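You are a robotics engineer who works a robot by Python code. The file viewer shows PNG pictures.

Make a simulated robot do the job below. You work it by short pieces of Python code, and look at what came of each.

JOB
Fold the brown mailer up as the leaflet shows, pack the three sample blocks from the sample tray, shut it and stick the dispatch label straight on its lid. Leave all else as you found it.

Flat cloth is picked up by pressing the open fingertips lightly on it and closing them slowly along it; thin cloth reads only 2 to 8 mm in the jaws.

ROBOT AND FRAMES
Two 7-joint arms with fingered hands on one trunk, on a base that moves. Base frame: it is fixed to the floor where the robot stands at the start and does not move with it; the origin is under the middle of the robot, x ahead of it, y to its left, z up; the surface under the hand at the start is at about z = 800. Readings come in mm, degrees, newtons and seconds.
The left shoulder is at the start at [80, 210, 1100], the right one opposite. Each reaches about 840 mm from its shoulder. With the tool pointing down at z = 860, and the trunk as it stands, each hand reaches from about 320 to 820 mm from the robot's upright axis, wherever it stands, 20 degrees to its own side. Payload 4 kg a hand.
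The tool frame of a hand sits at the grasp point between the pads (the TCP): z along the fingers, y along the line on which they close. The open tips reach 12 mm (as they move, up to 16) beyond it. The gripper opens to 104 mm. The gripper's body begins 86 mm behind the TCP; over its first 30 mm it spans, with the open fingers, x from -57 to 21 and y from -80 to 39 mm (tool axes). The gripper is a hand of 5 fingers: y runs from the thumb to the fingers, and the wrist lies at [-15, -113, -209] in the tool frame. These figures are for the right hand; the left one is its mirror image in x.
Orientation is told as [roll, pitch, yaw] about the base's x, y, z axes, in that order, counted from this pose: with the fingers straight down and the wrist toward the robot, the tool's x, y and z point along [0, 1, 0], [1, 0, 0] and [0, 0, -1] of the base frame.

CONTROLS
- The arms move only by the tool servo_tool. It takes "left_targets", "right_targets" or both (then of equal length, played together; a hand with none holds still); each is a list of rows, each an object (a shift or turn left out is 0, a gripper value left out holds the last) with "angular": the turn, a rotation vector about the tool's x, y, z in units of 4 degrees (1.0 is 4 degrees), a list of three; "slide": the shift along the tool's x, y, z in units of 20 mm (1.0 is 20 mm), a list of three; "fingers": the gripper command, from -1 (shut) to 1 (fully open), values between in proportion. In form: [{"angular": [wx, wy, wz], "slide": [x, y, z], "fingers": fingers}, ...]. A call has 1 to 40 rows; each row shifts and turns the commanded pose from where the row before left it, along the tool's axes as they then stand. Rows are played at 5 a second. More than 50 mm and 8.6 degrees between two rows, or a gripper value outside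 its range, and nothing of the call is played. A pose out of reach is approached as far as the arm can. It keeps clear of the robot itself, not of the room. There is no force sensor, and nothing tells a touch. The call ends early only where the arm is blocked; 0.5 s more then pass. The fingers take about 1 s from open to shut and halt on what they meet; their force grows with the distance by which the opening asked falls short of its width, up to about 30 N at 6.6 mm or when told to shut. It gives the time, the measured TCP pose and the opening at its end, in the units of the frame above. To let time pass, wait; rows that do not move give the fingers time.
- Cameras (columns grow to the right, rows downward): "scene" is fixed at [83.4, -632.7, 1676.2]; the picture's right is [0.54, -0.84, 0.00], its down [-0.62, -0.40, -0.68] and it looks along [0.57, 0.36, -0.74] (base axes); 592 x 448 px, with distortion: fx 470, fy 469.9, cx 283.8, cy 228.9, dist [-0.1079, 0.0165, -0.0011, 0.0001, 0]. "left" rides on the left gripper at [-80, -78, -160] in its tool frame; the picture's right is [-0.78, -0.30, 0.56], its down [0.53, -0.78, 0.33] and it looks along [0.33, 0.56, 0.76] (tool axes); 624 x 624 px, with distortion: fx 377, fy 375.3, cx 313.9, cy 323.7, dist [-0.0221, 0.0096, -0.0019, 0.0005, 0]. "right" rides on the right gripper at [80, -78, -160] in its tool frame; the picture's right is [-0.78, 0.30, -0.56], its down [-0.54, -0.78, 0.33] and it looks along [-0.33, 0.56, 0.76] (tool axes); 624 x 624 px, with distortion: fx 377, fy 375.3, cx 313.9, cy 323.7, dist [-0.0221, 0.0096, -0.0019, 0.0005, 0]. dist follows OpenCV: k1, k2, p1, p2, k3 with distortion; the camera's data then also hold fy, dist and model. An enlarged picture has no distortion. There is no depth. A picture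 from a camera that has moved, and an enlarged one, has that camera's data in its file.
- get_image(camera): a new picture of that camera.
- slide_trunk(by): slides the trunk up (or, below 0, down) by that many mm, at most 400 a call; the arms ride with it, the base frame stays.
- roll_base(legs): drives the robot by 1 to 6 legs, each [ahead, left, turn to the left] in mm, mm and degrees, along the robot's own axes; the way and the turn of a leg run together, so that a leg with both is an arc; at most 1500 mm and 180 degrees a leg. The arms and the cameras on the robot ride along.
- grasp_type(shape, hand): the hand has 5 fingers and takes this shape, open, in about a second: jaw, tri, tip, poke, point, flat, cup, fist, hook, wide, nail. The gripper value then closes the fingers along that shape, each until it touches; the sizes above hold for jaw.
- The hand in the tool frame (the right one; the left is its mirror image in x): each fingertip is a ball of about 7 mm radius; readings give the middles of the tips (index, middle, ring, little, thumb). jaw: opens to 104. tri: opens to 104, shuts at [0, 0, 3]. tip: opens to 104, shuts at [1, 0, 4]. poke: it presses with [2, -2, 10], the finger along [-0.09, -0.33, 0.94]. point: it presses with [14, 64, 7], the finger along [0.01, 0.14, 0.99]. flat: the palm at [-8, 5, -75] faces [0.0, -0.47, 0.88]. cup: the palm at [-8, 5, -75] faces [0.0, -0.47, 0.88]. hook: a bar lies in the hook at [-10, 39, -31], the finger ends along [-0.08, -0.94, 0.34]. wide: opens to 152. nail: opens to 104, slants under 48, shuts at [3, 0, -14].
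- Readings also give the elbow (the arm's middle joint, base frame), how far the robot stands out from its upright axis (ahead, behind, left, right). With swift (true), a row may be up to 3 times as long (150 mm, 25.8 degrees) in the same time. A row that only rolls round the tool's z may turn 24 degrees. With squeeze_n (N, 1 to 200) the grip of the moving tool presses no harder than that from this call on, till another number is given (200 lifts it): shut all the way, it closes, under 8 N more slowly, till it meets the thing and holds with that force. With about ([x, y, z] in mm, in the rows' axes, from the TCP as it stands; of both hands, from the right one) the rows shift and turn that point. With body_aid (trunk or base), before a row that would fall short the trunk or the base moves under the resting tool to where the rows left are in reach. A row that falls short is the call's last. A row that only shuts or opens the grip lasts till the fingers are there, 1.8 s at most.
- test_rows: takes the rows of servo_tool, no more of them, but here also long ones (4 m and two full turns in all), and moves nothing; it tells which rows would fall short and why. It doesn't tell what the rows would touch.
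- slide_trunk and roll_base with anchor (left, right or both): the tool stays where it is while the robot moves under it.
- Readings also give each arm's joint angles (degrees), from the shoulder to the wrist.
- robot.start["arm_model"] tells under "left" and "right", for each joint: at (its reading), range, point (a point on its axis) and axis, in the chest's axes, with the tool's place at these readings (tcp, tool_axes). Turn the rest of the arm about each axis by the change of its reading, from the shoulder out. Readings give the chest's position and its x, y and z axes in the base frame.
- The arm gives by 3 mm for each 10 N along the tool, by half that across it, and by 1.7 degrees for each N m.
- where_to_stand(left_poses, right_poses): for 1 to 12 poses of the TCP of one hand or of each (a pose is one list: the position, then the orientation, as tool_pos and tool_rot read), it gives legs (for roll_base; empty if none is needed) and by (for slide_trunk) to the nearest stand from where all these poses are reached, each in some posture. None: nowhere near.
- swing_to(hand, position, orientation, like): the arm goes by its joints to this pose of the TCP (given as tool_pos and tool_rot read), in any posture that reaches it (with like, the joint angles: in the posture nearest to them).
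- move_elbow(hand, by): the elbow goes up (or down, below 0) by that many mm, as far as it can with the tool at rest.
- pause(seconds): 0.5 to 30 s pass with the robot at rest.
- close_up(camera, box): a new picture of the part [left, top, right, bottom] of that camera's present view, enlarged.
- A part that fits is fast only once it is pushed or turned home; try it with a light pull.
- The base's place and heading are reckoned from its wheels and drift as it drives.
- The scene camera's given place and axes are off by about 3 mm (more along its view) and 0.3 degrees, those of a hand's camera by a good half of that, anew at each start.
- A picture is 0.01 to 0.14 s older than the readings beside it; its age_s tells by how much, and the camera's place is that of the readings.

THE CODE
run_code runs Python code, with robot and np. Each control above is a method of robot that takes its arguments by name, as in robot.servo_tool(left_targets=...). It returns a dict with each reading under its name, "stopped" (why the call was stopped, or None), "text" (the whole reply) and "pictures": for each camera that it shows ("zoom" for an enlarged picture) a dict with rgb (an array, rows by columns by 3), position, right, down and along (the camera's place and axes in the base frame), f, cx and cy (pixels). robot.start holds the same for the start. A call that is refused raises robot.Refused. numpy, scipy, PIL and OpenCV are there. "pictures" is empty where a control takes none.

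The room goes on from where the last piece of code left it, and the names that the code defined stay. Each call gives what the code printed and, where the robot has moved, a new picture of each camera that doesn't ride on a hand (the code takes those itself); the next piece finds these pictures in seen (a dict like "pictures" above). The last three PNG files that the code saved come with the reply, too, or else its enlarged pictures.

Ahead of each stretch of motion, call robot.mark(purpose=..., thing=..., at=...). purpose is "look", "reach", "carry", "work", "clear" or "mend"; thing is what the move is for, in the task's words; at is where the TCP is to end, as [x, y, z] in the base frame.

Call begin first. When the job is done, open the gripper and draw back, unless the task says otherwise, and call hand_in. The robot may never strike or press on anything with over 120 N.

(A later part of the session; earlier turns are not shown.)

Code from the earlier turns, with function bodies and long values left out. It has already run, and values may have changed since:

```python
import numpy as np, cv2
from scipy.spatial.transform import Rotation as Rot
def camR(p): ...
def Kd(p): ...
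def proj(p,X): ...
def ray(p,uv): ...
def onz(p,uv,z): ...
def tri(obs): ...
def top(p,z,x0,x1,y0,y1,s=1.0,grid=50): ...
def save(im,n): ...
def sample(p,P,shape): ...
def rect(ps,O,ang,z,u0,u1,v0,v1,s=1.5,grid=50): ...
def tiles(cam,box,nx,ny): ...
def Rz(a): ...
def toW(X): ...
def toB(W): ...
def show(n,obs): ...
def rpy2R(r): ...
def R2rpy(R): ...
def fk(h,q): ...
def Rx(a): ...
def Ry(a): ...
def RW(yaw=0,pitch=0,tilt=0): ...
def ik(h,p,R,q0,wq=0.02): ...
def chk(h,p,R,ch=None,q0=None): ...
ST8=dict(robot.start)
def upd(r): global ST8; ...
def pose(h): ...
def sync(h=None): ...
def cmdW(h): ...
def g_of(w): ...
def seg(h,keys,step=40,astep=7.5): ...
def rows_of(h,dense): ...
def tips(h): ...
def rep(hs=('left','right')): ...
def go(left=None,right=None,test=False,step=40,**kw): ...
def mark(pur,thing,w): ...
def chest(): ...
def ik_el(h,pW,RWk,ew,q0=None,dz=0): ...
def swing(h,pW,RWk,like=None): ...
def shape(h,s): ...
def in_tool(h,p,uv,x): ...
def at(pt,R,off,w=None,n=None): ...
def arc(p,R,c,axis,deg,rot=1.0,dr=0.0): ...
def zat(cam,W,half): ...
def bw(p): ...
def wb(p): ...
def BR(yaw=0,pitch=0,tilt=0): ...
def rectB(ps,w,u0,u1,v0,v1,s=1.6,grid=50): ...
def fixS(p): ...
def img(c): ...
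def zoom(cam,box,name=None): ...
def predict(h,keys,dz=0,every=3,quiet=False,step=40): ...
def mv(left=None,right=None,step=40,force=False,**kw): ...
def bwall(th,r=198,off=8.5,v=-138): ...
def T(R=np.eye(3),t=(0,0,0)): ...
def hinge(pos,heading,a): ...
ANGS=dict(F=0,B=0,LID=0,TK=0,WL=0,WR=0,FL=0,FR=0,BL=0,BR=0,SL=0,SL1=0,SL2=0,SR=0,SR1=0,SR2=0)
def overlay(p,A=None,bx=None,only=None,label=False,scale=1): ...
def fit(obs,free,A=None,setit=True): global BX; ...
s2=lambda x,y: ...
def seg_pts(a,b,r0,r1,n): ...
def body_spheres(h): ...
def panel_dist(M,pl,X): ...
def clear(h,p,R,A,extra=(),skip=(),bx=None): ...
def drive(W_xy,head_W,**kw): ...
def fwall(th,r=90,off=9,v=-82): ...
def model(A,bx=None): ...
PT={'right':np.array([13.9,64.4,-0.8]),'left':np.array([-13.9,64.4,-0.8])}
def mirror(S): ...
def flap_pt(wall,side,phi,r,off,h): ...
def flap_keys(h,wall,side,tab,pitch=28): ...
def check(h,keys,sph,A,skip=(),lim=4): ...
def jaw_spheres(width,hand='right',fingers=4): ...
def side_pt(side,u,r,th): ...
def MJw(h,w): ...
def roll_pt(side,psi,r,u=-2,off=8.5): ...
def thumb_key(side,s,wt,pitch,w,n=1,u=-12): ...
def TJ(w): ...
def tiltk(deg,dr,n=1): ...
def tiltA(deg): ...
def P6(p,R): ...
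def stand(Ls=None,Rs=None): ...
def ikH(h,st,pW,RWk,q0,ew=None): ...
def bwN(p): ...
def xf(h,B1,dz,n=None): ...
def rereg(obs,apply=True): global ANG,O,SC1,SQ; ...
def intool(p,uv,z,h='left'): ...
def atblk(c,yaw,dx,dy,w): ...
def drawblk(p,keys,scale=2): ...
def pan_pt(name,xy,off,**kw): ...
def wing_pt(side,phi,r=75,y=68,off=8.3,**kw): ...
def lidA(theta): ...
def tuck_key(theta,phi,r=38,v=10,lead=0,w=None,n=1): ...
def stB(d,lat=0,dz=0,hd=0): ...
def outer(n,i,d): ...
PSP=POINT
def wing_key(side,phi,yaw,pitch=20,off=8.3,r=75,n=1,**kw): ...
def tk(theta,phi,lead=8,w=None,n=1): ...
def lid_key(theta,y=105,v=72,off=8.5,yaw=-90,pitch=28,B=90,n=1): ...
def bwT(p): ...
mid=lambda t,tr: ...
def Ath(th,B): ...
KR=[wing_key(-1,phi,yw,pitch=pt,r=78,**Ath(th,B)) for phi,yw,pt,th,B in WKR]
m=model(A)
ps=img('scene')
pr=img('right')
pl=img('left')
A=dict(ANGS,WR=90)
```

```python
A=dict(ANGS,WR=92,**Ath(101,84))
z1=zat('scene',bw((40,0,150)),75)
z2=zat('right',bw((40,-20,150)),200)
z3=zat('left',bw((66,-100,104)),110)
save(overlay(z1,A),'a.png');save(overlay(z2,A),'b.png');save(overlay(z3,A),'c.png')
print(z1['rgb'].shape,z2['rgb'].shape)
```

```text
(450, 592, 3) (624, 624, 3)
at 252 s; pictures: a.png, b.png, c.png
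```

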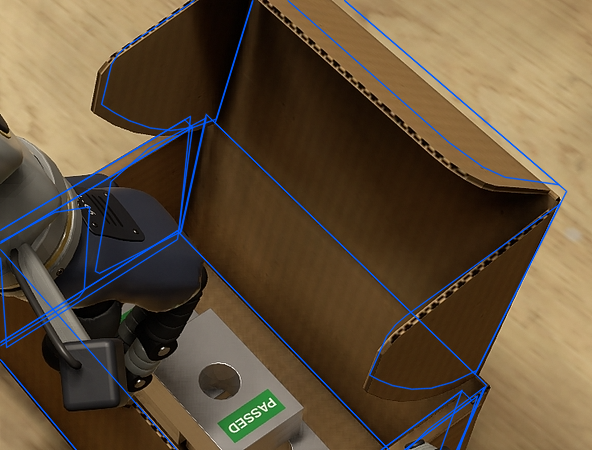

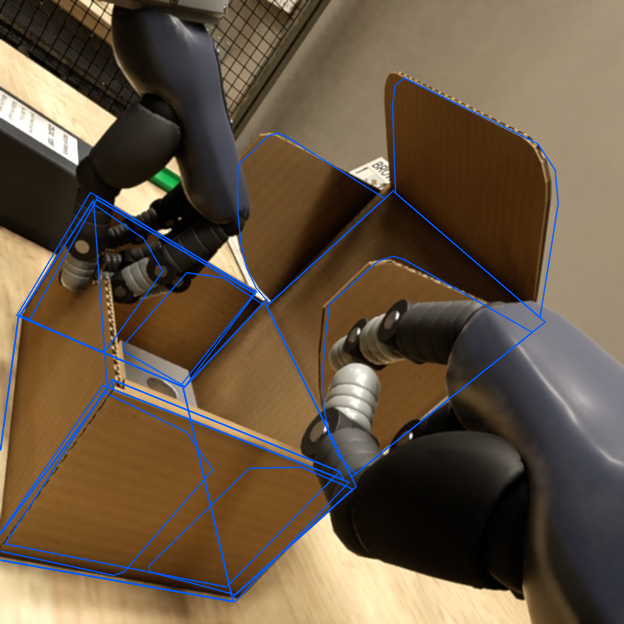

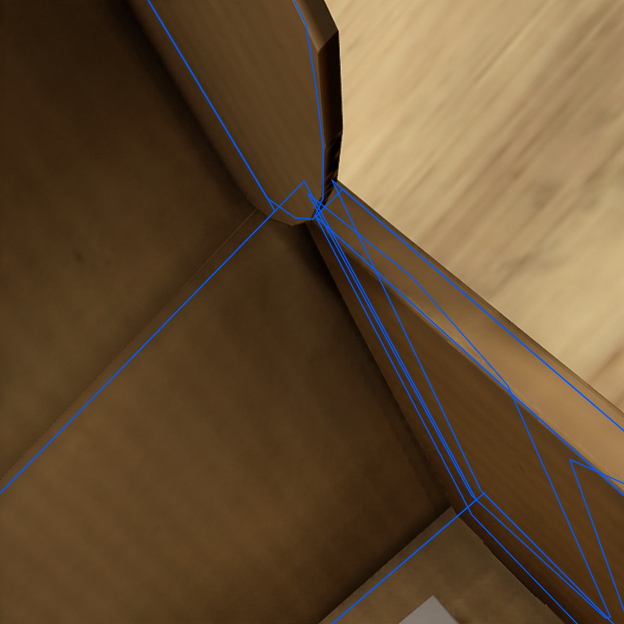

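```python
obs=[(z1,'LID',1,(560,197)),(z1,'WR',6,(366,392)),(z1,'WL',6,(92,111)),(z2,'WL',8,(262,134)),(z2,'WR',6,(322,306)),(z3,'WR',6,(327,40)),(z2,'LID',2,(393,190))]
fit(obs,['B','LID','WR','WL'],A=dict(ANGS,WR=92,**Ath(101,84)),setit=False)
print(PT,PSP['right'])
print(ST8['right_fingertips'])
print(body_spheres('right'))
print(chest()[0])
```

```text
{'B': np.float64(83.5), 'LID': np.float64(-1.8), 'WR': np.float64(90.8), 'WL': np.float64(88.2)} res mm [1.1 3.1 2.  4.6 1.9 2.9 4.7]
{'right': array([13.9, 64.4, -0.8]), 'left': array([-14.2,  65.2,  -0.6])} [(array([13.9, 64.4, -0.8]), np.float64(7.5)), (array([ 13.45,  62.7 , -10.9 ]), np.float64(8.25)), (array([ 13.,  61., -21.]), np.float64(9.0)), (array([ 13.,  61., -21.]), np.float64(9.0)), (array([ 12. ,  57.5, -33. ]), np.float64(9.5)), (array([ 11.,  54., -45.]), np.float64(10.0)), (array([ 11.,  54., -45.]), np.float64(10.0)), (array([  8.5,  40. , -64.5]), np.float64(11.0)), (array([  6.,  26., -84.]), np.float64(12.0)), (array([ 18.7,  33. , -27. ]), np.float64(8.0)), (array([ 18.35,  20.5 , -33.5 ]), np.float64(9.5)), (array([ 18.,   8., -40.]), np.float64(11.0)), (array([ 18.,   8., -40.]), np.float64(11.0)), (array([ 13.66666667,  -8.66666667, -57.33333333]), np.float64(13.0)), (array([  9.33333333, -25.33333333, -74.66666667]), np.float64(15.0)), (array([  5., -42., -92.]), np.float64(17.0)), (array([-10.,  30., -42.]), np.float64(11.0)), (array([-27.,  26., -47.]), np.float64(11.0)), (array([-44.,  22., -52.]), np.float64(11.0)), (array([-10.,   8., -38.]), np.float64(10.0)), (array([-26.,   6., -44.]), np.float64(10.0)), (array([-42.,   4., -50.]), np.float64(10.0))]
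[[13.8, 63.2, 0.2], [-9.2, -7.0, -58.0], [-24.7, -9.0, -61.4], [-36.8, -10.0, -66.8], [18.0, 31.2, -26.9]]
[(array([  6.,  24., -88.]), np.float64(15.0)), (array([  4.95,   9.25, -99.75]), np.float64(16.25)), (array([   3.9,   -5.5, -111.5]), np.float64(17.5)), (array([   2.85,  -20.25, -123.25]), np.float64(18.75)), (array([   1.8,  -35. , -135. ]), np.float64(20.0)), (array([-10.,  24., -88.]), np.float64(15.0)), (array([-10.25,   9.25, -99.75]), np.float64(16.25)), (array([ -10.5,   -5.5, -111.5]), np.float64(17.5)), (array([ -10.75,  -20.25, -123.25]), np.float64(18.75)), (array([ -11.,  -35., -135.]), np.float64(20.0)), (array([-26.,  24., -88.]), np.float64(15.0)), (array([-25.45,   9.25, -99.75]), np.float64(16.25)), (array([ -24.9,   -5.5, -111.5]), np.float64(17.5)), (array([ -24.35,  -20.25, -123.25]), np.float64(18.75)), (array([ -23.8,  -35. , -135. ]), np.float64(20.0)), (array([-42.,  24., -88.]), np.float64(15.0)), (array([-40.65,   9.25, -99.75]), np.float64(16.25)), (array([ -39.3,   -5.5, -111.5]), np.float64(17.5)), (array([ -37.95,  -20.25, -123.25]), np.float64(18.75)), (array([ -36.6,  -35. , -135. ]), np.float64(20.0)), (array([   2.,  -38., -100.]), np.float64(20.0)), (array([   0.,  -45., -125.]), np.float64(22.0)), (array([ -15.,  -50., -140.]), np.float64(32.0)), (array([ -15. ,  -67.5, -155. ]), np.float64(34.0)), (array([ -15.,  -85., -170.]), np.float64(36.0)), (array([ -15., -113., -209.]), 56), (array([  80.,  -78., -160.]), 8), (array([  84.,  -85., -170.]), 22), (array([  20.,  -70., -160.]), np.float64(8.0)), (array([  40.,  -75., -164.]), np.float64(8.0)), (array([  60.,  -80., -168.]), np.float64(8.0)), (array([  80.,  -85., -172.]), np.float64(8.0))]
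[-591.27787952  140.47241018  301.9       ]
at 252 s; pictures: none, as the robot has not moved
```

```python
ANGS.update(B=83.5,LID=-1.8,WR=91,WL=88.5)
def Acl(th,ph,B=84): return dict(ANGS,B=B,LID=180-B-th,TK=ph)
def tk_pt(th,ph,B=84,r=55,v=0,off=8.6): return pan_pt('TK',(r,v),off,B=B,LID=180-B-th,TK=ph)
def tk_key(th,ph,B=84,yaw=20,pitch=15,r=55,v=0,off=8.6,n=1): return at(tk_pt(th,ph,B,r,v,off),BR(yaw,pitch),PT['right'],None,n)
PATH=[(98,59),(88,63),(78,67),(68,73),(58,80),(51,88),(45,97),(40,103),(35,104),(30,103),(27,102)]
for yaw,pitch in ((20,15),(20,30),(35,25),(0,25)):
    print('== yaw',yaw,'pitch',pitch)
    for th,ph in PATH:
        k=tk_key(th,ph,yaw=yaw,pitch=pitch);A=Acl(th,ph)
        c=clear('right',k[0],k[1],A,PSP['right'][1:])
        print((th,ph),wb(tk_pt(th,ph)).round(),'tip',wb(pan_pt('TK',(80,0),0,B=84,LID=96-th,TK=ph)).round(),c[:2])
```

```text
== yaw 20 pitch 15
(98, 59) [ 58.   0. 273.] tip [ 33.   0. 282.] [('TK', (5, [13.0, 63.0, -11.0])), ('LID', (57, [13.0, 63.0, -11.0]))]
(88, 63) [ 26.  -0. 264.] tip [  0.  -0. 266.] [('TK', (7, [13.0, 63.0, -11.0])), ('LID', (56, [13.0, 63.0, -11.0]))]
(78, 67) [ -2.  -0. 249.] tip [-28.   0. 245.] [('TK', (9, [13.0, 63.0, -11.0])), ('LID', (55, [13.0, 63.0, -11.0]))]
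(68, 73) [-27.  -0. 227.] tip [-51.   0. 216.] [('TK', (10, [13.0, 63.0, -11.0])), ('LID', (53, [13.0, 63.0, -11.0]))]
(58, 80) [-46.   0. 200.] tip [-66.   0. 183.] [('TK', (10, [13.0, 63.0, -11.0])), ('LID', (50, [13.0, 63.0, -11.0]))]
(51, 88) [-53.   0. 178.] tip [-68.  -0. 156.] [('TK', (10, [13.0, 63.0, -11.0])), ('LID', (47, [13.0, 63.0, -11.0]))]
(45, 97) [-55.   0. 157.] tip [-64.   0. 132.] [('TK', (9, [13.0, 63.0, -11.0])), ('LID', (43, [13.0, 61.0, -21.0]))]
(40, 103) [-55.  -0. 141.] tip [-58.  -0. 115.] [('TK', (8, [13.0, 63.0, -11.0])), ('LID', (39, [12.0, 58.0, -33.0]))]
(35, 104) [-57.   0. 129.] tip [-58.  -0. 103.] [('TK', (7, [13.0, 63.0, -11.0])), ('F', (27, [13.0, 63.0, -11.0]))]
(30, 103) [-59.   0. 118.] tip [-58.   0.  91.] [('TK', (7, [13.0, 63.0, -11.0])), ('F', (16, [13.0, 63.0, -11.0]))]
(27, 102) [-61.  -0. 111.] tip [-59.  -0.  85.] [('TK', (6, [13.0, 63.0, -11.0])), ('F', (9, [13.0, 63.0, -11.0]))]
== yaw 20 pitch 30
(98, 59) [ 58.   0. 273.] tip [ 33.   0. 282.] [('TK', (3, [13.0, 63.0, -11.0])), ('LID', (57, [13.0, 63.0, -11.0]))]
(88, 63) [ 26.  -0. 264.] tip [  0.  -0. 266.] [('TK', (5, [13.0, 63.0, -11.0])), ('LID', (57, [13.0, 63.0, -11.0]))]
(78, 67) [ -2.  -0. 249.] tip [-28.   0. 245.] [('TK', (7, [13.0, 63.0, -11.0])), ('LID', (56, [13.0, 63.0, -11.0]))]
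(68, 73) [-27.  -0. 227.] tip [-51.   0. 216.] [('TK', (9, [13.0, 63.0, -11.0])), ('LID', (54, [13.0, 63.0, -11.0]))]
(58, 80) [-46.   0. 200.] tip [-66.   0. 183.] [('TK', (10, [13.0, 63.0, -11.0])), ('LID', (52, [13.0, 63.0, -11.0]))]
(51, 88) [-53.   0. 178.] tip [-68.  -0. 156.] [('TK', (10, [13.0, 63.0, -11.0])), ('LID', (50, [13.0, 63.0, -11.0]))]
(45, 97) [-55.   0. 157.] tip [-64.   0. 132.] [('TK', (10, [13.0, 63.0, -11.0])), ('LID', (47, [13.0, 63.0, -11.0]))]
(40, 103) [-55.  -0. 141.] tip [-58.  -0. 115.] [('TK', (9, [13.0, 63.0, -11.0])), ('F', (38, [13.0, 63.0, -11.0]))]
(35, 104) [-57.   0. 129.] tip [-58.  -0. 103.] [('TK', (9, [13.0, 63.0, -11.0])), ('F', (26, [13.0, 63.0, -11.0]))]
(30, 103) [-59.   0. 118.] tip [-58.   0.  91.] [('TK', (8, [13.0, 63.0, -11.0])), ('F', (14, [13.0, 63.0, -11.0]))]
(27, 102) [-61.  -0. 111.] tip [-59.  -0.  85.] [('F', (8, [13.0, 63.0, -11.0])), ('TK', (8, [13.0, 63.0, -11.0]))]
== yaw 35 pitch 25
(98, 59) [ 58.   0. 273.] tip [ 33.   0. 282.] [('TK', (2, [-26.0, 6.0, -44.0])), ('LID', (57, [13.0, 63.0, -11.0]))]
(88, 63) [ 26.  -0. 264.] tip [  0.  -0. 266.] [('TK', (4, [19.0, 33.0, -27.0])), ('LID', (56, [13.0, 63.0, -11.0]))]
(78, 67) [ -2.  -0. 249.] tip [-28.   0. 245.] [('TK', (8, [13.0, 63.0, -11.0])), ('LID', (55, [13.0, 63.0, -11.0]))]
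(68, 73) [-27.  -0. 227.] tip [-51.   0. 216.] [('TK', (9, [13.0, 63.0, -11.0])), ('LID', (53, [13.0, 63.0, -11.0]))]
(58, 80) [-46.   0. 200.] tip [-66.   0. 183.] [('TK', (10, [13.0, 63.0, -11.0])), ('LID', (51, [13.0, 63.0, -11.0]))]
(51, 88) [-53.   0. 178.] tip [-68.  -0. 156.] [('TK', (10, [13.0, 63.0, -11.0])), ('LID', (48, [13.0, 63.0, -11.0]))]
(45, 97) [-55.   0. 157.] tip [-64.   0. 132.] [('TK', (9, [13.0, 63.0, -11.0])), ('LID', (45, [13.0, 61.0, -21.0]))]
(40, 103) [-55.  -0. 141.] tip [-58.  -0. 115.] [('TK', (8, [13.0, 63.0, -11.0])), ('WR', (38, [-44.0, 22.0, -52.0]))]
(35, 104) [-57.   0. 129.] tip [-58.  -0. 103.] [('TK', (8, [13.0, 63.0, -11.0])), ('F', (26, [13.0, 63.0, -11.0]))]
(30, 103) [-59.   0. 118.] tip [-58.   0.  91.] [('TK', (7, [13.0, 63.0, -11.0])), ('F', (15, [13.0, 63.0, -11.0]))]
(27, 102) [-61.  -0. 111.] tip [-59.  -0.  85.] [('TK', (7, [13.0, 63.0, -11.0])), ('F', (8, [13.0, 63.0, -11.0]))]
== yaw 0 pitch 25
(98, 59) [ 58.   0. 273.] tip [ 33.   0. 282.] [('TK', (3, [13.0, 63.0, -11.0])), ('LID', (58, [13.0, 63.0, -11.0]))]
(88, 63) [ 26.  -0. 264.] tip [  0.  -0. 266.] [('TK', (6, [13.0, 63.0, -11.0])), ('LID', (57, [13.0, 63.0, -11.0]))]
(78, 67) [ -2.  -0. 249.] tip [-28.   0. 245.] [('TK', (8, [13.0, 63.0, -11.0])), ('LID', (56, [13.0, 63.0, -11.0]))]
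(68, 73) [-27.  -0. 227.] tip [-51.   0. 216.] [('TK', (9, [13.0, 63.0, -11.0])), ('LID', (54, [13.0, 63.0, -11.0]))]
(58, 80) [-46.   0. 200.] tip [-66.   0. 183.] [('TK', (10, [13.0, 63.0, -11.0])), ('LID', (52, [13.0, 63.0, -11.0]))]
(51, 88) [-53.   0. 178.] tip [-68.  -0. 156.] [('TK', (11, [13.0, 63.0, -11.0])), ('LID', (49, [13.0, 63.0, -11.0]))]
(45, 97) [-55.   0. 157.] tip [-64.   0. 132.] [('TK', (10, [13.0, 63.0, -11.0])), ('LID', (47, [13.0, 63.0, -11.0]))]
(40, 103) [-55.  -0. 141.] tip [-58.  -0. 115.] [('TK', (9, [13.0, 63.0, -11.0])), ('F', (38, [13.0, 63.0, -11.0]))]
(35, 104) [-57.   0. 129.] tip [-58.  -0. 103.] [('TK', (9, [13.0, 63.0, -11.0])), ('F', (26, [13.0, 63.0, -11.0]))]
(30, 103) [-59.   0. 118.] tip [-58.   0.  91.] [('TK', (8, [13.0, 63.0, -11.0])), ('F', (15, [13.0, 63.0, -11.0]))]
(27, 102) [-61.  -0. 111.] tip [-59.  -0.  85.] [('F', (8, [13.0, 63.0, -11.0])), ('TK', (8, [13.0, 63.0, -11.0]))]
at 252 s; pictures: none, as the robot has not moved
```

```python
def bk_pt(h,v,B=84,off=9.5): return pan_pt('B',(h,v),off,B=B)
print(wb(bk_pt(80,0)).round(1))
for v in (0,20):
  for yaw,pitch,tilt in ((-90,28,0),(-80,28,0),(-70,28,0),(-90,15,0),(-80,15,0),(-70,15,0),(-70,20,10),(-70,20,-10),(-60,20,15),(-60,20,-15)):
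    k=at(bk_pt(82,v),BR(yaw,pitch,tilt),PT['left'],None)
    print(v,yaw,pitch,tilt,clear('left',k[0],k[1],Acl(60,78),PSP['left'][1:])[:2],'wrist',(k[0]+k[1]@np.array([15,-113,-209.])).round())
```

```text
[84.3  0.  79.8]
0 -90 28 0 [('B', (-6, [-18.0, 8.0, -40.0])), ('LID', (-3, [-14.0, -9.0, -57.0]))] wrist [ 48. 277. 182.]
0 -80 28 0 [('SL', (-8, [-9.0, -25.0, -75.0])), ('B', (-6, [-14.0, -9.0, -57.0]))] wrist [  4. 282. 182.]
0 -70 28 0 [('SL', (-13, [-9.0, -25.0, -75.0])), ('SL1', (-12, [-9.0, -25.0, -75.0]))] wrist [-41. 280. 182.]
0 -90 15 0 [('B', (-7, [-18.0, 8.0, -40.0])), ('LID', (-7, [-18.0, 8.0, -40.0]))] wrist [ 45. 248. 237.]
0 -80 15 0 [('LID', (-12, [-14.0, -9.0, -57.0])), ('B', (-5, [-19.0, 33.0, -27.0]))] wrist [  6. 253. 237.]
0 -70 15 0 [('WL', (-10, [-9.0, -25.0, -75.0])), ('LID', (-6, [-9.0, -25.0, -75.0]))] wrist [-34. 252. 237.]
0 -70 20 10 [('LID', (-16, [-5.0, 9.0, -100.0])), ('WL', (-15, [-4.0, -6.0, -112.0]))] wrist [-73. 255. 218.]
0 -70 20 -10 [('LID', (-4, [-14.0, -9.0, -57.0])), ('B', (-3, [-19.0, 33.0, -27.0]))] wrist [ -2. 270. 209.]
0 -60 20 15 [('LID', (-17, [25.0, -6.0, -112.0])), ('WL', (-17, [25.0, -6.0, -112.0]))] wrist [-128.  232.  217.]
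0 -60 20 -15 [('WL', (-6, [-9.0, -25.0, -75.0])), ('B', (-5, [10.0, 8.0, -38.0]))] wrist [-28. 272. 203.]
20 -90 28 0 [('B', (-6, [-18.0, 8.0, -40.0])), ('BL', (-1, [-14.0, -9.0, -57.0]))] wrist [ 50. 297. 182.]
20 -80 28 0 [('SL', (-9, [-14.0, -9.0, -57.0])), ('BL', (-7, [-14.0, -9.0, -57.0]))] wrist [  5. 302. 182.]
20 -70 28 0 [('SL', (-12, [-14.0, -9.0, -57.0])), ('BL', (-11, [-14.0, -9.0, -57.0]))] wrist [-39. 300. 182.]
20 -90 15 0 [('B', (-7, [-18.0, 8.0, -40.0])), ('LID', (-7, [-18.0, 8.0, -40.0]))] wrist [ 47. 268. 237.]
20 -80 15 0 [('B', (-5, [-19.0, 33.0, -27.0])), ('LID', (-5, [-18.0, 8.0, -40.0]))] wrist [  8. 273. 237.]
20 -70 15 0 [('WL', (-9, [-14.0, -9.0, -57.0])), ('B', (-4, [-13.0, 61.0, -21.0]))] wrist [-32. 271. 237.]
20 -70 20 10 [('LID', (-15, [-5.0, 9.0, -100.0])), ('WL', (-15, [-5.0, 9.0, -100.0]))] wrist [-71. 275. 218.]
20 -70 20 -10 [('SL', (-10, [-14.0, -9.0, -57.0])), ('SL1', (-10, [-14.0, -9.0, -57.0]))] wrist [  0. 290. 209.]
20 -60 20 15 [('WL', (-14, [-4.0, -6.0, -112.0])), ('LID', (-13, [10.0, 24.0, -88.0]))] wrist [-126.  252.  217.]
20 -60 20 -15 [('SL1', (-11, [-14.0, -9.0, -57.0])), ('SL', (-9, [-14.0, -9.0, -57.0]))] wrist [-26. 292. 203.]
at 252 s; pictures: none, as the robot has not moved
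```

```python
JS=jaw_spheres(40,'left');print([(c.round().tolist(),round(r,1)) for c,r in JS])
```

```text
[([-6.0, 27.0, 4.0], np.float64(7.5)), ([-6.0, 35.0, -18.0], np.float64(9.0)), ([-6.0, 35.0, -18.0], np.float64(9.0)), ([-6.0, 39.0, -42.0], np.float64(10.0)), ([-6.0, 39.0, -42.0], np.float64(10.0)), ([-6.0, 33.0, -63.0], np.float64(11.0)), ([-6.0, 26.0, -84.0], np.float64(12.0)), ([11.0, 27.0, 4.0], np.float64(7.5)), ([11.0, 35.0, -18.0], np.float64(9.0)), ([11.0, 35.0, -18.0], np.float64(9.0)), ([11.0, 39.0, -42.0], np.float64(10.0)), ([11.0, 39.0, -42.0], np.float64(10.0)), ([11.0, 33.0, -63.0], np.float64(11.0)), ([11.0, 26.0, -84.0], np.float64(12.0)), ([28.0, 27.0, 0.0], np.float64(7.5)), ([28.0, 35.0, -21.0], np.float64(9.0)), ([28.0, 35.0, -21.0], np.float64(9.0)), ([28.0, 39.0, -44.0], np.float64(10.0)), ([28.0, 39.0, -44.0], np.float64(10.0)), ([28.0, 33.0, -64.0], np.float64(11.0)), ([28.0, 26.0, -84.0], np.float64(12.0)), ([43.0, 27.0, -16.0], np.float64(7.5)), ([43.0, 35.0, -34.0], np.float64(9.0)), ([43.0, 35.0, -34.0], np.float64(9.0)), ([43.0, 39.0, -52.0], np.float64(10.0)), ([43.0, 39.0, -52.0], np.float64(10.0)), ([43.0, 33.0, -68.0], np.float64(11.0)), ([43.0, 26.0, -84.0], np.float64(12.0)), ([-0.0, -27.0, 2.0], np.float64(8.0)), ([-0.0, -36.0, -22.0], np.float64(11.0)), ([-0.0, -36.0, -22.0], np.float64(11.0)), ([-0.0, -39.0, -45.0], np.float64(13.0)), ([-0.0, -42.0, -67.0], np.float64(15.0)), ([-0.0, -45.0, -90.0], np.float64(17.0))]
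at 252 s; pictures: none, as the robot has not moved
```

```python
JS=jaw_spheres(40,'left')
for yaw,pitch,tilt in ((-90,28,0),(-80,28,0),(-80,28,-10),(-75,25,-15),(-70,25,-20),(-60,20,-25),(-85,30,-10),(-90,15,-10)):
    R=BR(yaw,pitch,tilt)
    for u0 in np.arange(130,70,-0.5):
        p=bw((u0,0,76))
        c=clear('left',p,R,Acl(58,80),JS)
        if c[0][1][0]<1: break
    print(yaw,pitch,tilt,'u0',u0,c,'at',wb(p+R@np.array(c[0][1][1])).round(),'wrist',(p+R@np.array([15,-113,-209.])).round())
```

```text
-90 28 0 u0 91.0 [('B', (0, [-6.0, 35.0, -18.0])), ('LID', (0, [-6.0, 35.0, -18.0])), ('WL', (15, [-0.0, -45.0, -90.0]))] at [ 85. -22. 108.] wrist [ 35. 220. 207.]
-80 28 0 u0 99.5 [('B', (0, [-0.0, -39.0, -45.0])), ('LID', (0, [-0.0, -42.0, -67.0])), ('WL', (11, [-0.0, -45.0, -90.0]))] at [90. 55. 97.] wrist [  9. 222. 207.]
-80 28 -10 u0 92.0 [('B', (0, [-0.0, -39.0, -45.0])), ('LID', (1, [-0.0, -39.0, -45.0])), ('WL', (16, [-0.0, -45.0, -90.0]))] at [90. 56. 97.] wrist [ 38. 223. 202.]
-75 25 -15 u0 93.0 [('B', (0, [-0.0, -39.0, -45.0])), ('LID', (1, [-0.0, -39.0, -45.0])), ('WL', (19, [-0.0, -45.0, -90.0]))] at [90. 55. 99.] wrist [ 40. 220. 208.]
-70 25 -20 u0 93.5 [('B', (0, [-0.0, -39.0, -45.0])), ('LID', (1, [-0.0, -39.0, -45.0])), ('WL', (18, [-0.0, -45.0, -90.0]))] at [90. 55. 98.] wrist [ 40. 223. 202.]
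-60 20 -25 u0 99.0 [('B', (0, [-0.0, -39.0, -45.0])), ('LID', (0, [-0.0, -39.0, -45.0])), ('WL', (12, [-84.0, -85.0, -170.0]))] at [ 90.  53. 101.] wrist [ 32. 220. 209.]
-85 30 -10 u0 87.5 [('B', (0, [-6.0, 27.0, 4.0])), ('LID', (2, [-6.0, 35.0, -18.0])), ('WL', (16, [-0.0, -45.0, -90.0]))] at [ 83. -25.  87.] wrist [ 50. 224. 195.]
-90 15 -10 u0 89.0 [('B', (0, [-6.0, 35.0, -18.0])), ('LID', (0, [-6.0, 35.0, -18.0])), ('WL', (24, [-84.0, -85.0, -170.0]))] at [ 86. -29. 103.] wrist [ 65. 181. 243.]
at 252 s; pictures: none, as the robot has not moved
```

```python
pL,RL=cmdW('left');print(wb(pL).round(1),np.round(RL,2))
RF=BR(-82,30,-12)
def slerp(R0,R1,t): return Rot.from_rotvec(Rot.from_matrix(R1@R0.T).as_rotvec()*t).as_matrix()@R0
KL=[(pL,RL,36,2),(pL+np.array([-6,4,48]),RL,36,2),(bw((-95,110,160)),slerp(RL,RF,0.25),40),(bw((-40,190,160)),slerp(RL,RF,0.6),40),(bw((40,200,140)),slerp(RL,RF,0.85),40),(bw((105,170,105)),RF,40)]
KLf=[(bw((103,90,82)),RF,40),(bw((97,20,75)),RF,40),(bw((89,0,74)),RF,40)]
check('left',KL,JS,ANGS,skip=('F',),lim=12)
print(predict('left',KL+KLf))
def rr(th,ph): return 66-7.3*np.radians(39-(th-ph))
pR,RR=cmdW('right')
KT0=[at(bw((-5,-150,235)),BR(55,28),PT['right']),at(bw((20,-125,305)),BR(38,20),PT['right']),at(bw((50,-50,315)),BR(25,12),PT['right']),tk_key(98.3,59,83.5,r=66,off=22,pitch=10)[:3]]
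check('right',KT0,PSP['right'],ANGS,lim=12)
PIT=lambda th: float(np.interp(th,[35,98],[24,10]))
KT=[tk_key(th,ph,84,r=rr(th,ph),pitch=PIT(th)) for th,ph in PATH]
print(predict('right',KT0+KT))
```

```text
[-58.3  18.2  84. ] [[ 0.17  0.98 -0.12]
 [ 0.98 -0.17  0.02]
 [ 0.   -0.12 -0.99]]
2 [-148.   59.  108.] err 0.0 [ 17.  96. -89. 102.  66. -88.  87.] elb [-179.  385.  335.] wr [-232.   89.  329.]
5 [-166.  121.  151.] err 0.0 [ 39.  96. -78. 119.  70. -80.  71.] elb [-219.  492.  327.] wr [-248.  194.  362.]
8 [-149.  182.  160.] err 0.0 [ 63.  83. -73. 120.  81. -67.  31.] elb [-305.  578.  257.] wr [-214.  307.  352.]
11 [-111.  226.  160.] err 0.0 [ 69.  71. -68. 105. 100. -69. -12.] elb [-339.  580.  194.] wr [-146.  392.  328.]
14 [-31. 229. 140.] err 0.0 [ 53.  67. -61.  70. 114. -81. -51.] elb [-280.  527.  177.] wr [-16. 424. 277.]
17 [ 28. 166.  97.] err 0.0 [ 30.  71. -57.  36. 120. -88. -76.] elb [-214.  439.  193.] wr [ 77. 368. 215.]
20 [16. 79. 79.] err 0.0 [ 23.  68. -58.  39. 119. -78. -73.] elb [-209.  404.  178.] wr [ 65. 280. 196.]
22 [-1. 25. 74.] err 0.0 [ 18.  66. -59.  43. 118. -71. -69.] elb [-207.  383.  172.] wr [ 48. 226. 192.]
[(22, 'elbow', array([-207.,  383.,  172.]))]
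2 [-134. -168.  204.] err 0.0 [ 67.  72. -63.  90. 115. -68. -45.] elb [-517. -358.  199.] wr [-251. -328.  336.]
5 [-124. -137.  282.] err 0.0 [ 65.  92. -62.  98. 105. -61.  -9.] elb [-502. -374.  306.] wr [-266. -246.  440.]
8 [-99. -55. 301.] err 0.0 [ 50. 111. -69.  97.  94. -62.  26.] elb [-436. -335.  405.] wr [-239. -121.  482.]
11 [-98.  -1. 268.] err 0.0 [ 40. 115. -77. 100.  86. -61.  45.] elb [-400. -304.  426.] wr [-237.  -53.  454.]
14 [-177.    7.  207.] err 0.0 [ 49. 110. -79. 127.  63. -59.  69.] elb [-431. -334.  400.] wr [-337.  -50.  375.]
17 [-198.   10.  132.] err 0.0 [ 48.  94. -97. 136.  29. -62.  82.] elb [-418. -345.  325.] wr [-371.  -51.  285.]
20 [-200.   11.   94.] err 0.0 [  48.   84. -109.  136.   11.  -63.   85.] elb [-421. -346.  280.] wr [-379.  -52.  239.]
21 [-202.   11.   88.] err 0.0 [  49.   83. -110.  135.    8.  -63.   85.] elb [-422. -346.  274.] wr [-381.  -52.  232.]
[]
at 252 s; pictures: none, as the robot has not moved
```

```python
RF=BR(-80,20,-13)
for u0 in np.arange(130,70,-0.5):
    p=bw((u0,0,74));c=clear('left',p,RF,Acl(55,83),JS)
    if c[0][1][0]<1: break
print(u0,c,wb(p+RF@np.array(c[0][1][1])).round())
KL=[(pL,RL,36,2),(pL+np.array([-6,4,48]),RL,36,2),(bw((-90,105,160)),slerp(RL,RF,0.25),40),(bw((-35,180,160)),slerp(RL,RF,0.55),40),(bw((40,190,145)),slerp(RL,RF,0.8),40),(bw((105,165,110)),RF,40)]
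KLf=[(bw((104,90,85)),RF,40),(bw((98,20,75)),RF,40),(bw((u0,0,74)),RF,40)]
check('left',KL,JS,ANGS,skip=('F',),lim=14)
print(predict('left',KL+KLf))
YAW=lambda th: float(np.interp(th,[35,98],[36,25]));PIT=lambda th: float(np.interp(th,[35,98],[10,8]))
KT=[tk_key(th,ph,84,r=rr(th,ph),pitch=PIT(th),yaw=YAW(th),v=5) for th,ph in PATH]
KT0[-1]=tk_key(98.3,59,83.5,r=66,off=22,pitch=8,yaw=25,v=5)[:3]
for (th,ph),k in zip(PATH,KT): print((th,ph),round(rr(th,ph)),clear('right',k[0],k[1],Acl(th,ph),PSP['right'][1:])[:2])
print(predict('right',KT0+KT))
r=go(left=KL+KLf,right=KT0+KT,test=True)
```

```text
89.5 [('B', (0, [-0.0, -39.0, -45.0])), ('LID', (0, [-0.0, -39.0, -45.0])), ('WL', (20, [-84.0, -85.0, -170.0]))] [ 91.  53. 102.]
  near 6 [-75.  57. 144.] [('WL', (11, [43.0, 39.0, -52.0])), ('SL1', (33, [28.0, 27.0, 0.0]))]
  near 7 [-79.  69. 148.] [('WL', (12, [43.0, 39.0, -52.0])), ('SL1', (32, [28.0, 27.0, 0.0]))]
2 [-148.   59.  108.] err 0.0 [ 17.  96. -89. 102.  66. -88.  87.] elb [-179.  385.  335.] wr [-232.   89.  329.]
5 [-163.  118.  151.] err 0.0 [ 37.  96. -79. 116.  72. -82.  70.] elb [-214.  482.  331.] wr [-241.  185.  366.]
8 [-138.  181.  160.] err 0.0 [ 59.  84. -72. 115.  83. -70.  30.] elb [-287.  566.  266.] wr [-196.  296.  361.]
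11 [-82. 217. 155.] err 0.0 [ 60.  74. -67.  96.  99. -72. -12.] elb [-300.  562.  213.] wr [-106.  368.  337.]
14 [-11. 208. 133.] err 0.0 [ 45.  73. -62.  65. 110. -81. -47.] elb [-249.  506.  202.] wr [  9. 383. 295.]
17 [ 27. 150.  98.] err 0.0 [ 28.  74. -60.  40. 114. -85. -66.] elb [-206.  432.  208.] wr [ 74. 330. 247.]
20 [10. 44. 75.] err 0.0 [ 18.  71. -61.  41. 112. -74. -61.] elb [-196.  382.  197.] wr [ 58. 224. 225.]
21 [-0. 25. 74.] err 0.0 [ 17.  71. -62.  43. 111. -71. -59.] elb [-197.  377.  193.] wr [ 47. 205. 224.]
[]
(98, 59) 66 [('TK', (6, [13.0, 63.0, -11.0])), ('LID', (67, [13.0, 63.0, -11.0]))]
(88, 63) 64 [('TK', (8, [13.0, 63.0, -11.0])), ('LID', (64, [13.0, 63.0, -11.0]))]
(78, 67) 62 [('TK', (9, [13.0, 63.0, -11.0])), ('LID', (61, [13.0, 63.0, -11.0]))]
(68, 73) 60 [('TK', (10, [13.0, 63.0, -11.0])), ('LID', (57, [13.0, 63.0, -11.0]))]
(58, 80) 58 [('TK', (10, [13.0, 63.0, -11.0])), ('LID', (52, [13.0, 63.0, -11.0]))]
(51, 88) 56 [('TK', (10, [13.0, 63.0, -11.0])), ('LID', (47, [13.0, 61.0, -21.0]))]
(45, 97) 54 [('TK', (8, [13.0, 63.0, -11.0])), ('LID', (39, [-44.0, 22.0, -52.0]))]
(40, 103) 53 [('TK', (7, [13.0, 63.0, -11.0])), ('LID', (29, [-44.0, 22.0, -52.0]))]
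(35, 104) 52 [('TK', (6, [13.0, 63.0, -11.0])), ('LID', (23, [-44.0, 22.0, -52.0]))]
(30, 103) 52 [('TK', (6, [13.0, 63.0, -11.0])), ('F', (19, [13.0, 63.0, -11.0]))]
(27, 102) 51 [('TK', (5, [13.0, 63.0, -11.0])), ('F', (13, [13.0, 63.0, -11.0]))]
2 [-134. -168.  204.] err 0.0 [ 67.  72. -63.  90. 115. -68. -45.] elb [-517. -358.  199.] wr [-251. -328.  336.]
5 [-124. -137.  282.] err 0.0 [ 65.  92. -62.  98. 105. -61.  -9.] elb [-502. -374.  306.] wr [-266. -246.  440.]
8 [-99. -55. 301.] err 0.0 [ 50. 111. -69.  97.  94. -62.  26.] elb [-436. -335.  405.] wr [-239. -121.  482.]
11 [-95.  -1. 270.] err 0.0 [ 39. 113. -76.  97.  91. -62.  36.] elb [-395. -305.  417.] wr [-223.  -62.  461.]
14 [-173.    2.  216.] err 0.0 [ 50. 109. -76. 117.  84. -57.  42.] elb [-436. -339.  394.] wr [-297.  -72.  405.]
17 [-192.    1.  146.] err 0.0 [ 53. 100. -87. 124.  70. -49.  44.] elb [-444. -353.  351.] wr [-313.  -83.  333.]
20 [-194.   -0.  109.] err 0.0 [ 53.  94. -94. 125.  61. -46.  43.] elb [-446. -357.  324.] wr [-314.  -89.  295.]
21 [-196.   -0.  102.] err 0.0 [ 53.  93. -95. 125.  59. -46.  44.] elb [-446. -358.  319.] wr [-315.  -89.  289.]
[]
22 rows: every row is in reach
left fingertips at the last pose, as now bent (base frame): [[621.0, -486.0, 875.0], [636.0, -489.0, 872.0], [653.0, -491.0, 871.0], [671.0, -491.0, 879.0], [630.0, -475.0, 871.0]]
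right fingertips at the last pose, as now bent (base frame): [[493.0, -418.0, 917.0], [422.0, -460.0, 962.0], [423.0, -475.0, 966.0], [424.0, -487.0, 970.0], [457.0, -423.0, 938.0]]
at 252 s; pictures: scene
```

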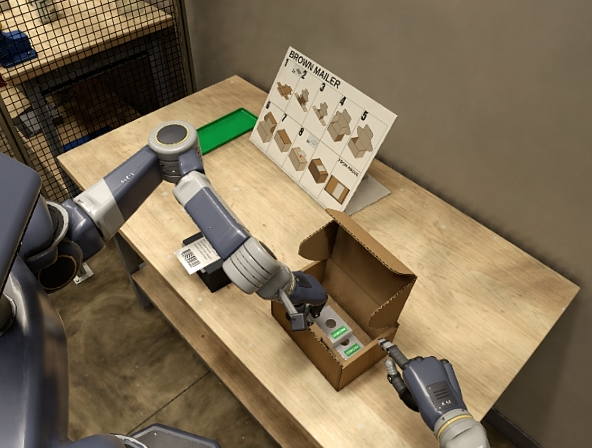

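```python
KL[2]=(bw((-102,100,160)),slerp(RL,RF,0.25),40)
check('left',KL,JS,ANGS,skip=('F',),lim=14)
mark('reach','lid of the mailer',KT0[-1][0])
mv(left=KL,right=[(pR,RR,None,3)]+KT0)
ps=img('scene');pr=img('right');pl=img('left')
save(overlay(ps,scale=2)[250:850,450:1100],'a.png');save(overlay(pr,scale=1),'b.png');save(overlay(pl,scale=1),'c.png')
```

```text
left W [ 29.3 186.3 111.1] err [-1.5 -1.5  1.1] [ 0.1  0.2 -0.1] grip 38.6 q [ 32.  76. -61.  39. 116. -89. -67.] elb [-212.  449.  218.]
   tips [[25.6, 159.2, 117.7], [41.3, 159.8, 114.7], [59.6, 160.5, 114.6], [76.3, 163.7, 123.1], [26.4, 211.2, 98.7]]
right W [-8.400e+01  1.000e-01  2.842e+02] err [0.6 1.9 3.9] [ 0.3  0.  -0.1] grip 0.0 q [ 34. 104. -65.  93.  82. -75.  33.] elb [-362. -298.  363.]
   tips [[-31.1, 34.2, 293.5], [-95.1, -13.9, 340.6], [-92.2, -29.3, 343.6], [-89.8, -41.4, 348.7], [-64.5, 26.0, 315.3]]
at 258 s; pictures: scene, a.png, b.png, c.png
```

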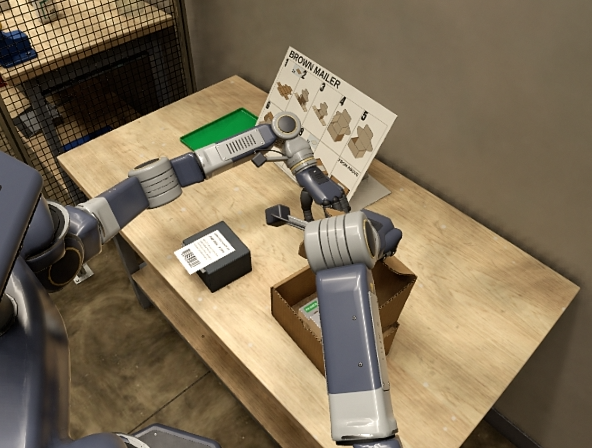

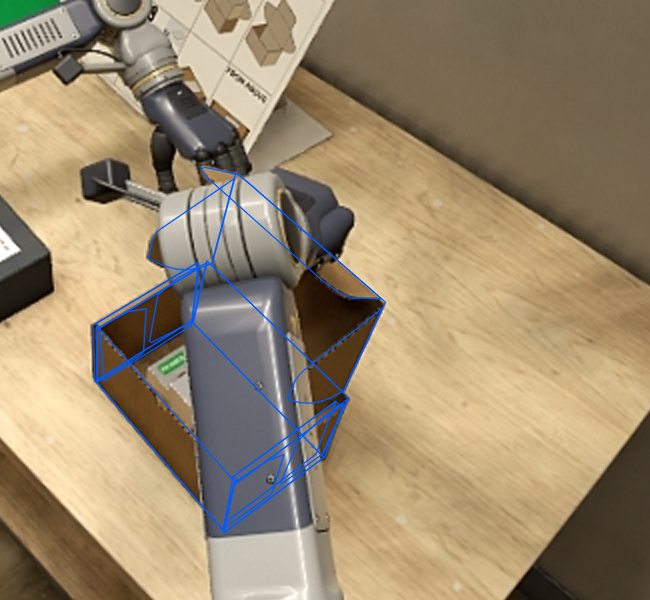

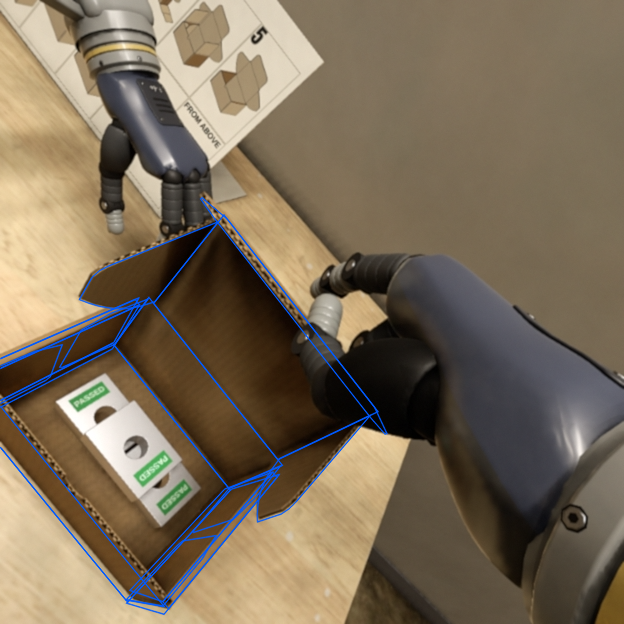

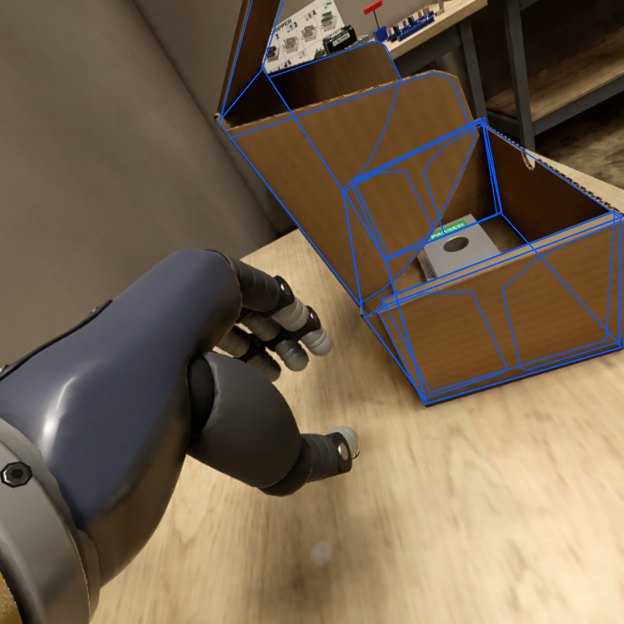

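```python
z1=zat('right',bw((-10,0,80)),190);z2=zat('left',bw((0,60,90)),160);z3=zat('right',bw((-60,-95,100)),60)
save(overlay(z1,scale=1.5),'a.png');save(overlay(z2,scale=1.5),'b.png');save(overlay(z3),'c.png')
```

```text
at 258 s; pictures: a.png, b.png, c.png
```

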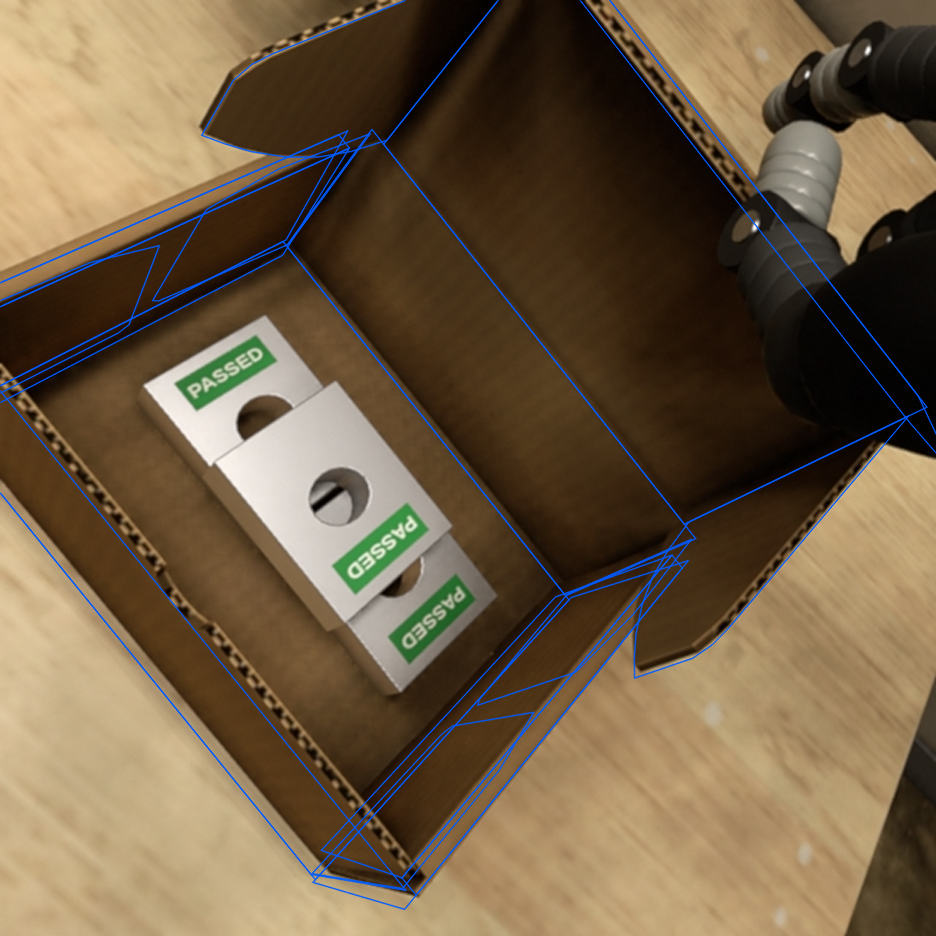

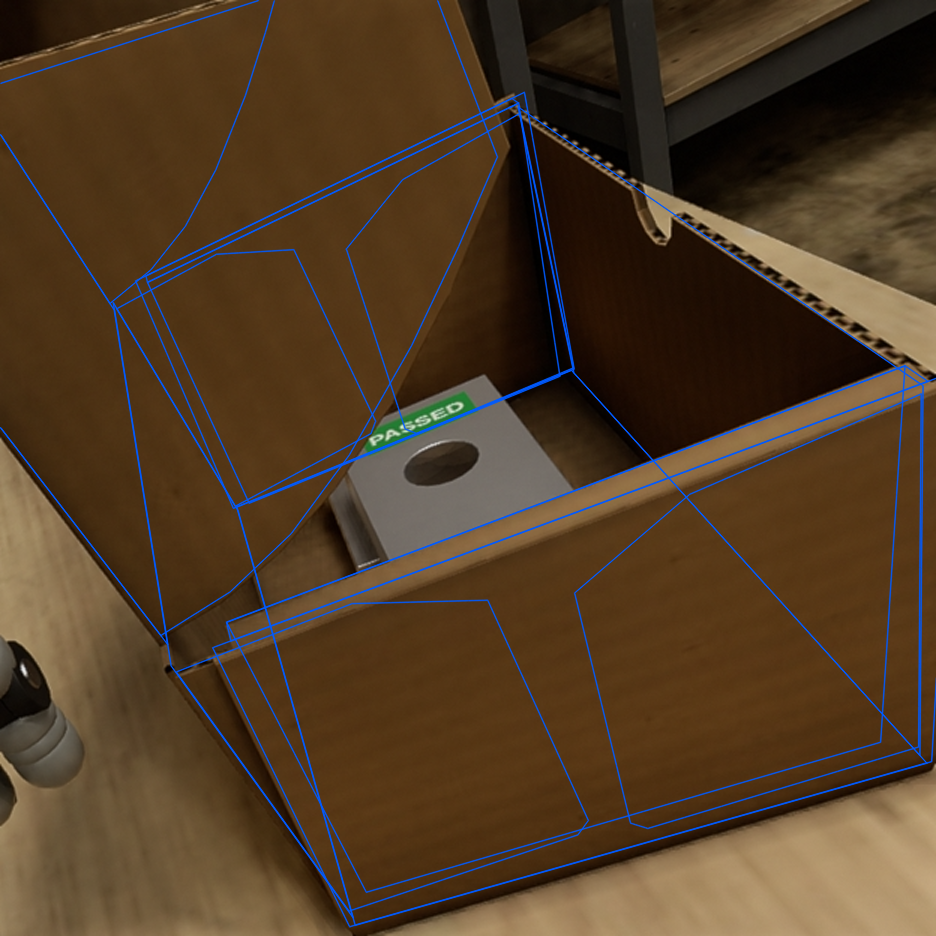

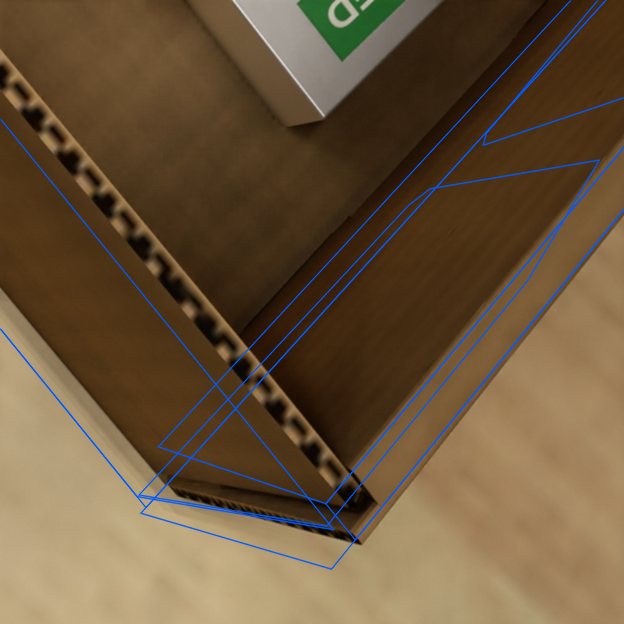

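```python
mark('work','lid of the mailer',KT[4][0])
mv(right=KT[:5])
ps=img('scene');pr=img('right');pl=img('left')
A=Acl(58,80)
save(overlay(ps,A,scale=2)[300:850,450:1000],'a.png');save(overlay(pr,A,scale=1),'b.png');save(overlay(pl,A,scale=1),'c.png')
```

```text
right W [-188.2    3.8  192.2] err [-0.7  1.8  4.2] [ 0.1 -0.4 -0.1] grip 0.0 q [ 48.  93. -69. 122.  74. -69.  40.] elb [-420. -346.  303.]
   tips [[-138.4, 43.8, 204.1], [-199.1, -11.8, 248.2], [-194.5, -26.8, 251.2], [-190.8, -38.5, 256.4], [-172.8, 31.6, 223.9]]
at 259 s; pictures: scene, a.png, b.png, c.png
```

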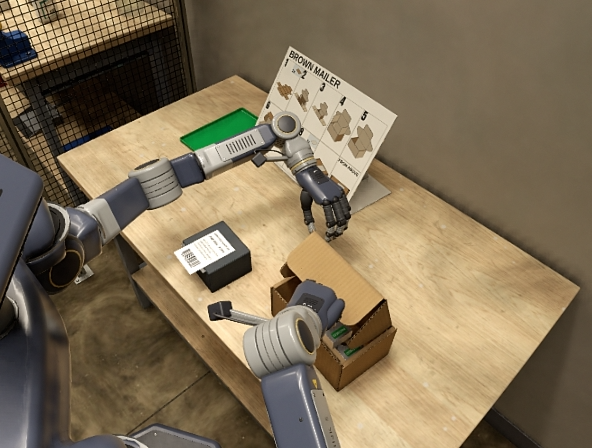

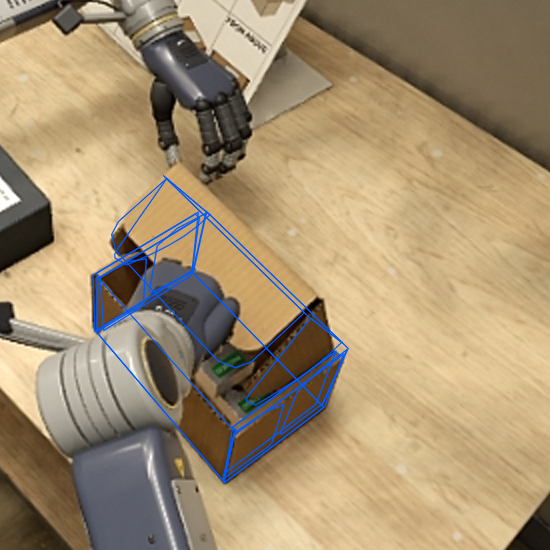

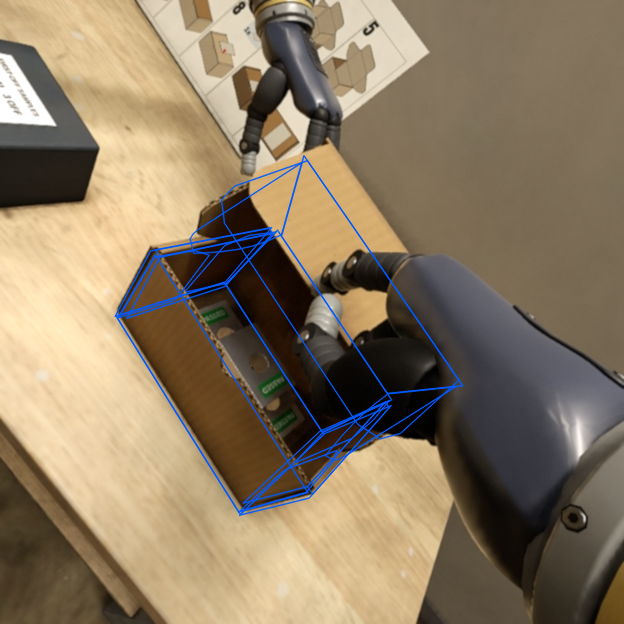

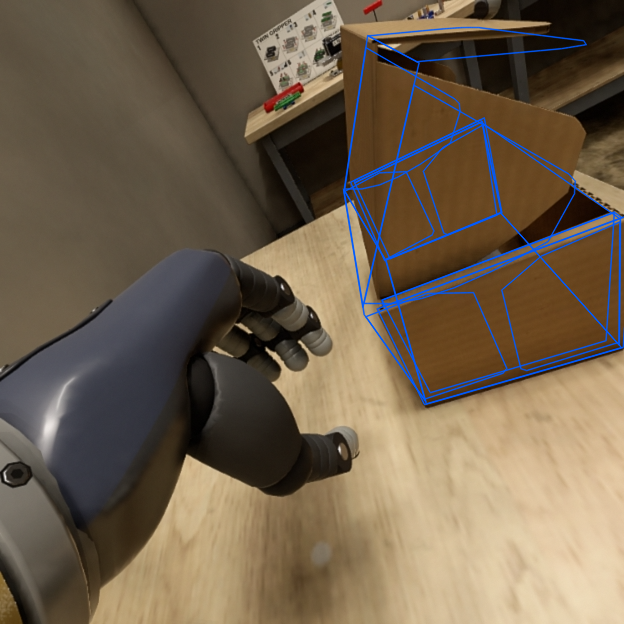

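```python
z1=zat('right',bw((-20,20,170)),150);z2=zat('left',bw((0,97,160)),170);z3=zat('scene',bw((0,-30,150)),70)
A=Acl(69,84,91)
save(overlay(z1,A,scale=1.5,only=['LID','TK','WL','WR','F','SL1','SR1','B']),'a.png');save(overlay(z2,A,scale=1.5,only=['LID','TK','WL','WR','F','SL1','SR1','B']),'b.png');save(overlay(z3,A,scale=1.5,only=['LID','TK','WL','WR','F','SL1','SR1','B']),'c.png')
```

```text
at 259 s; pictures: a.png, b.png, c.png
```

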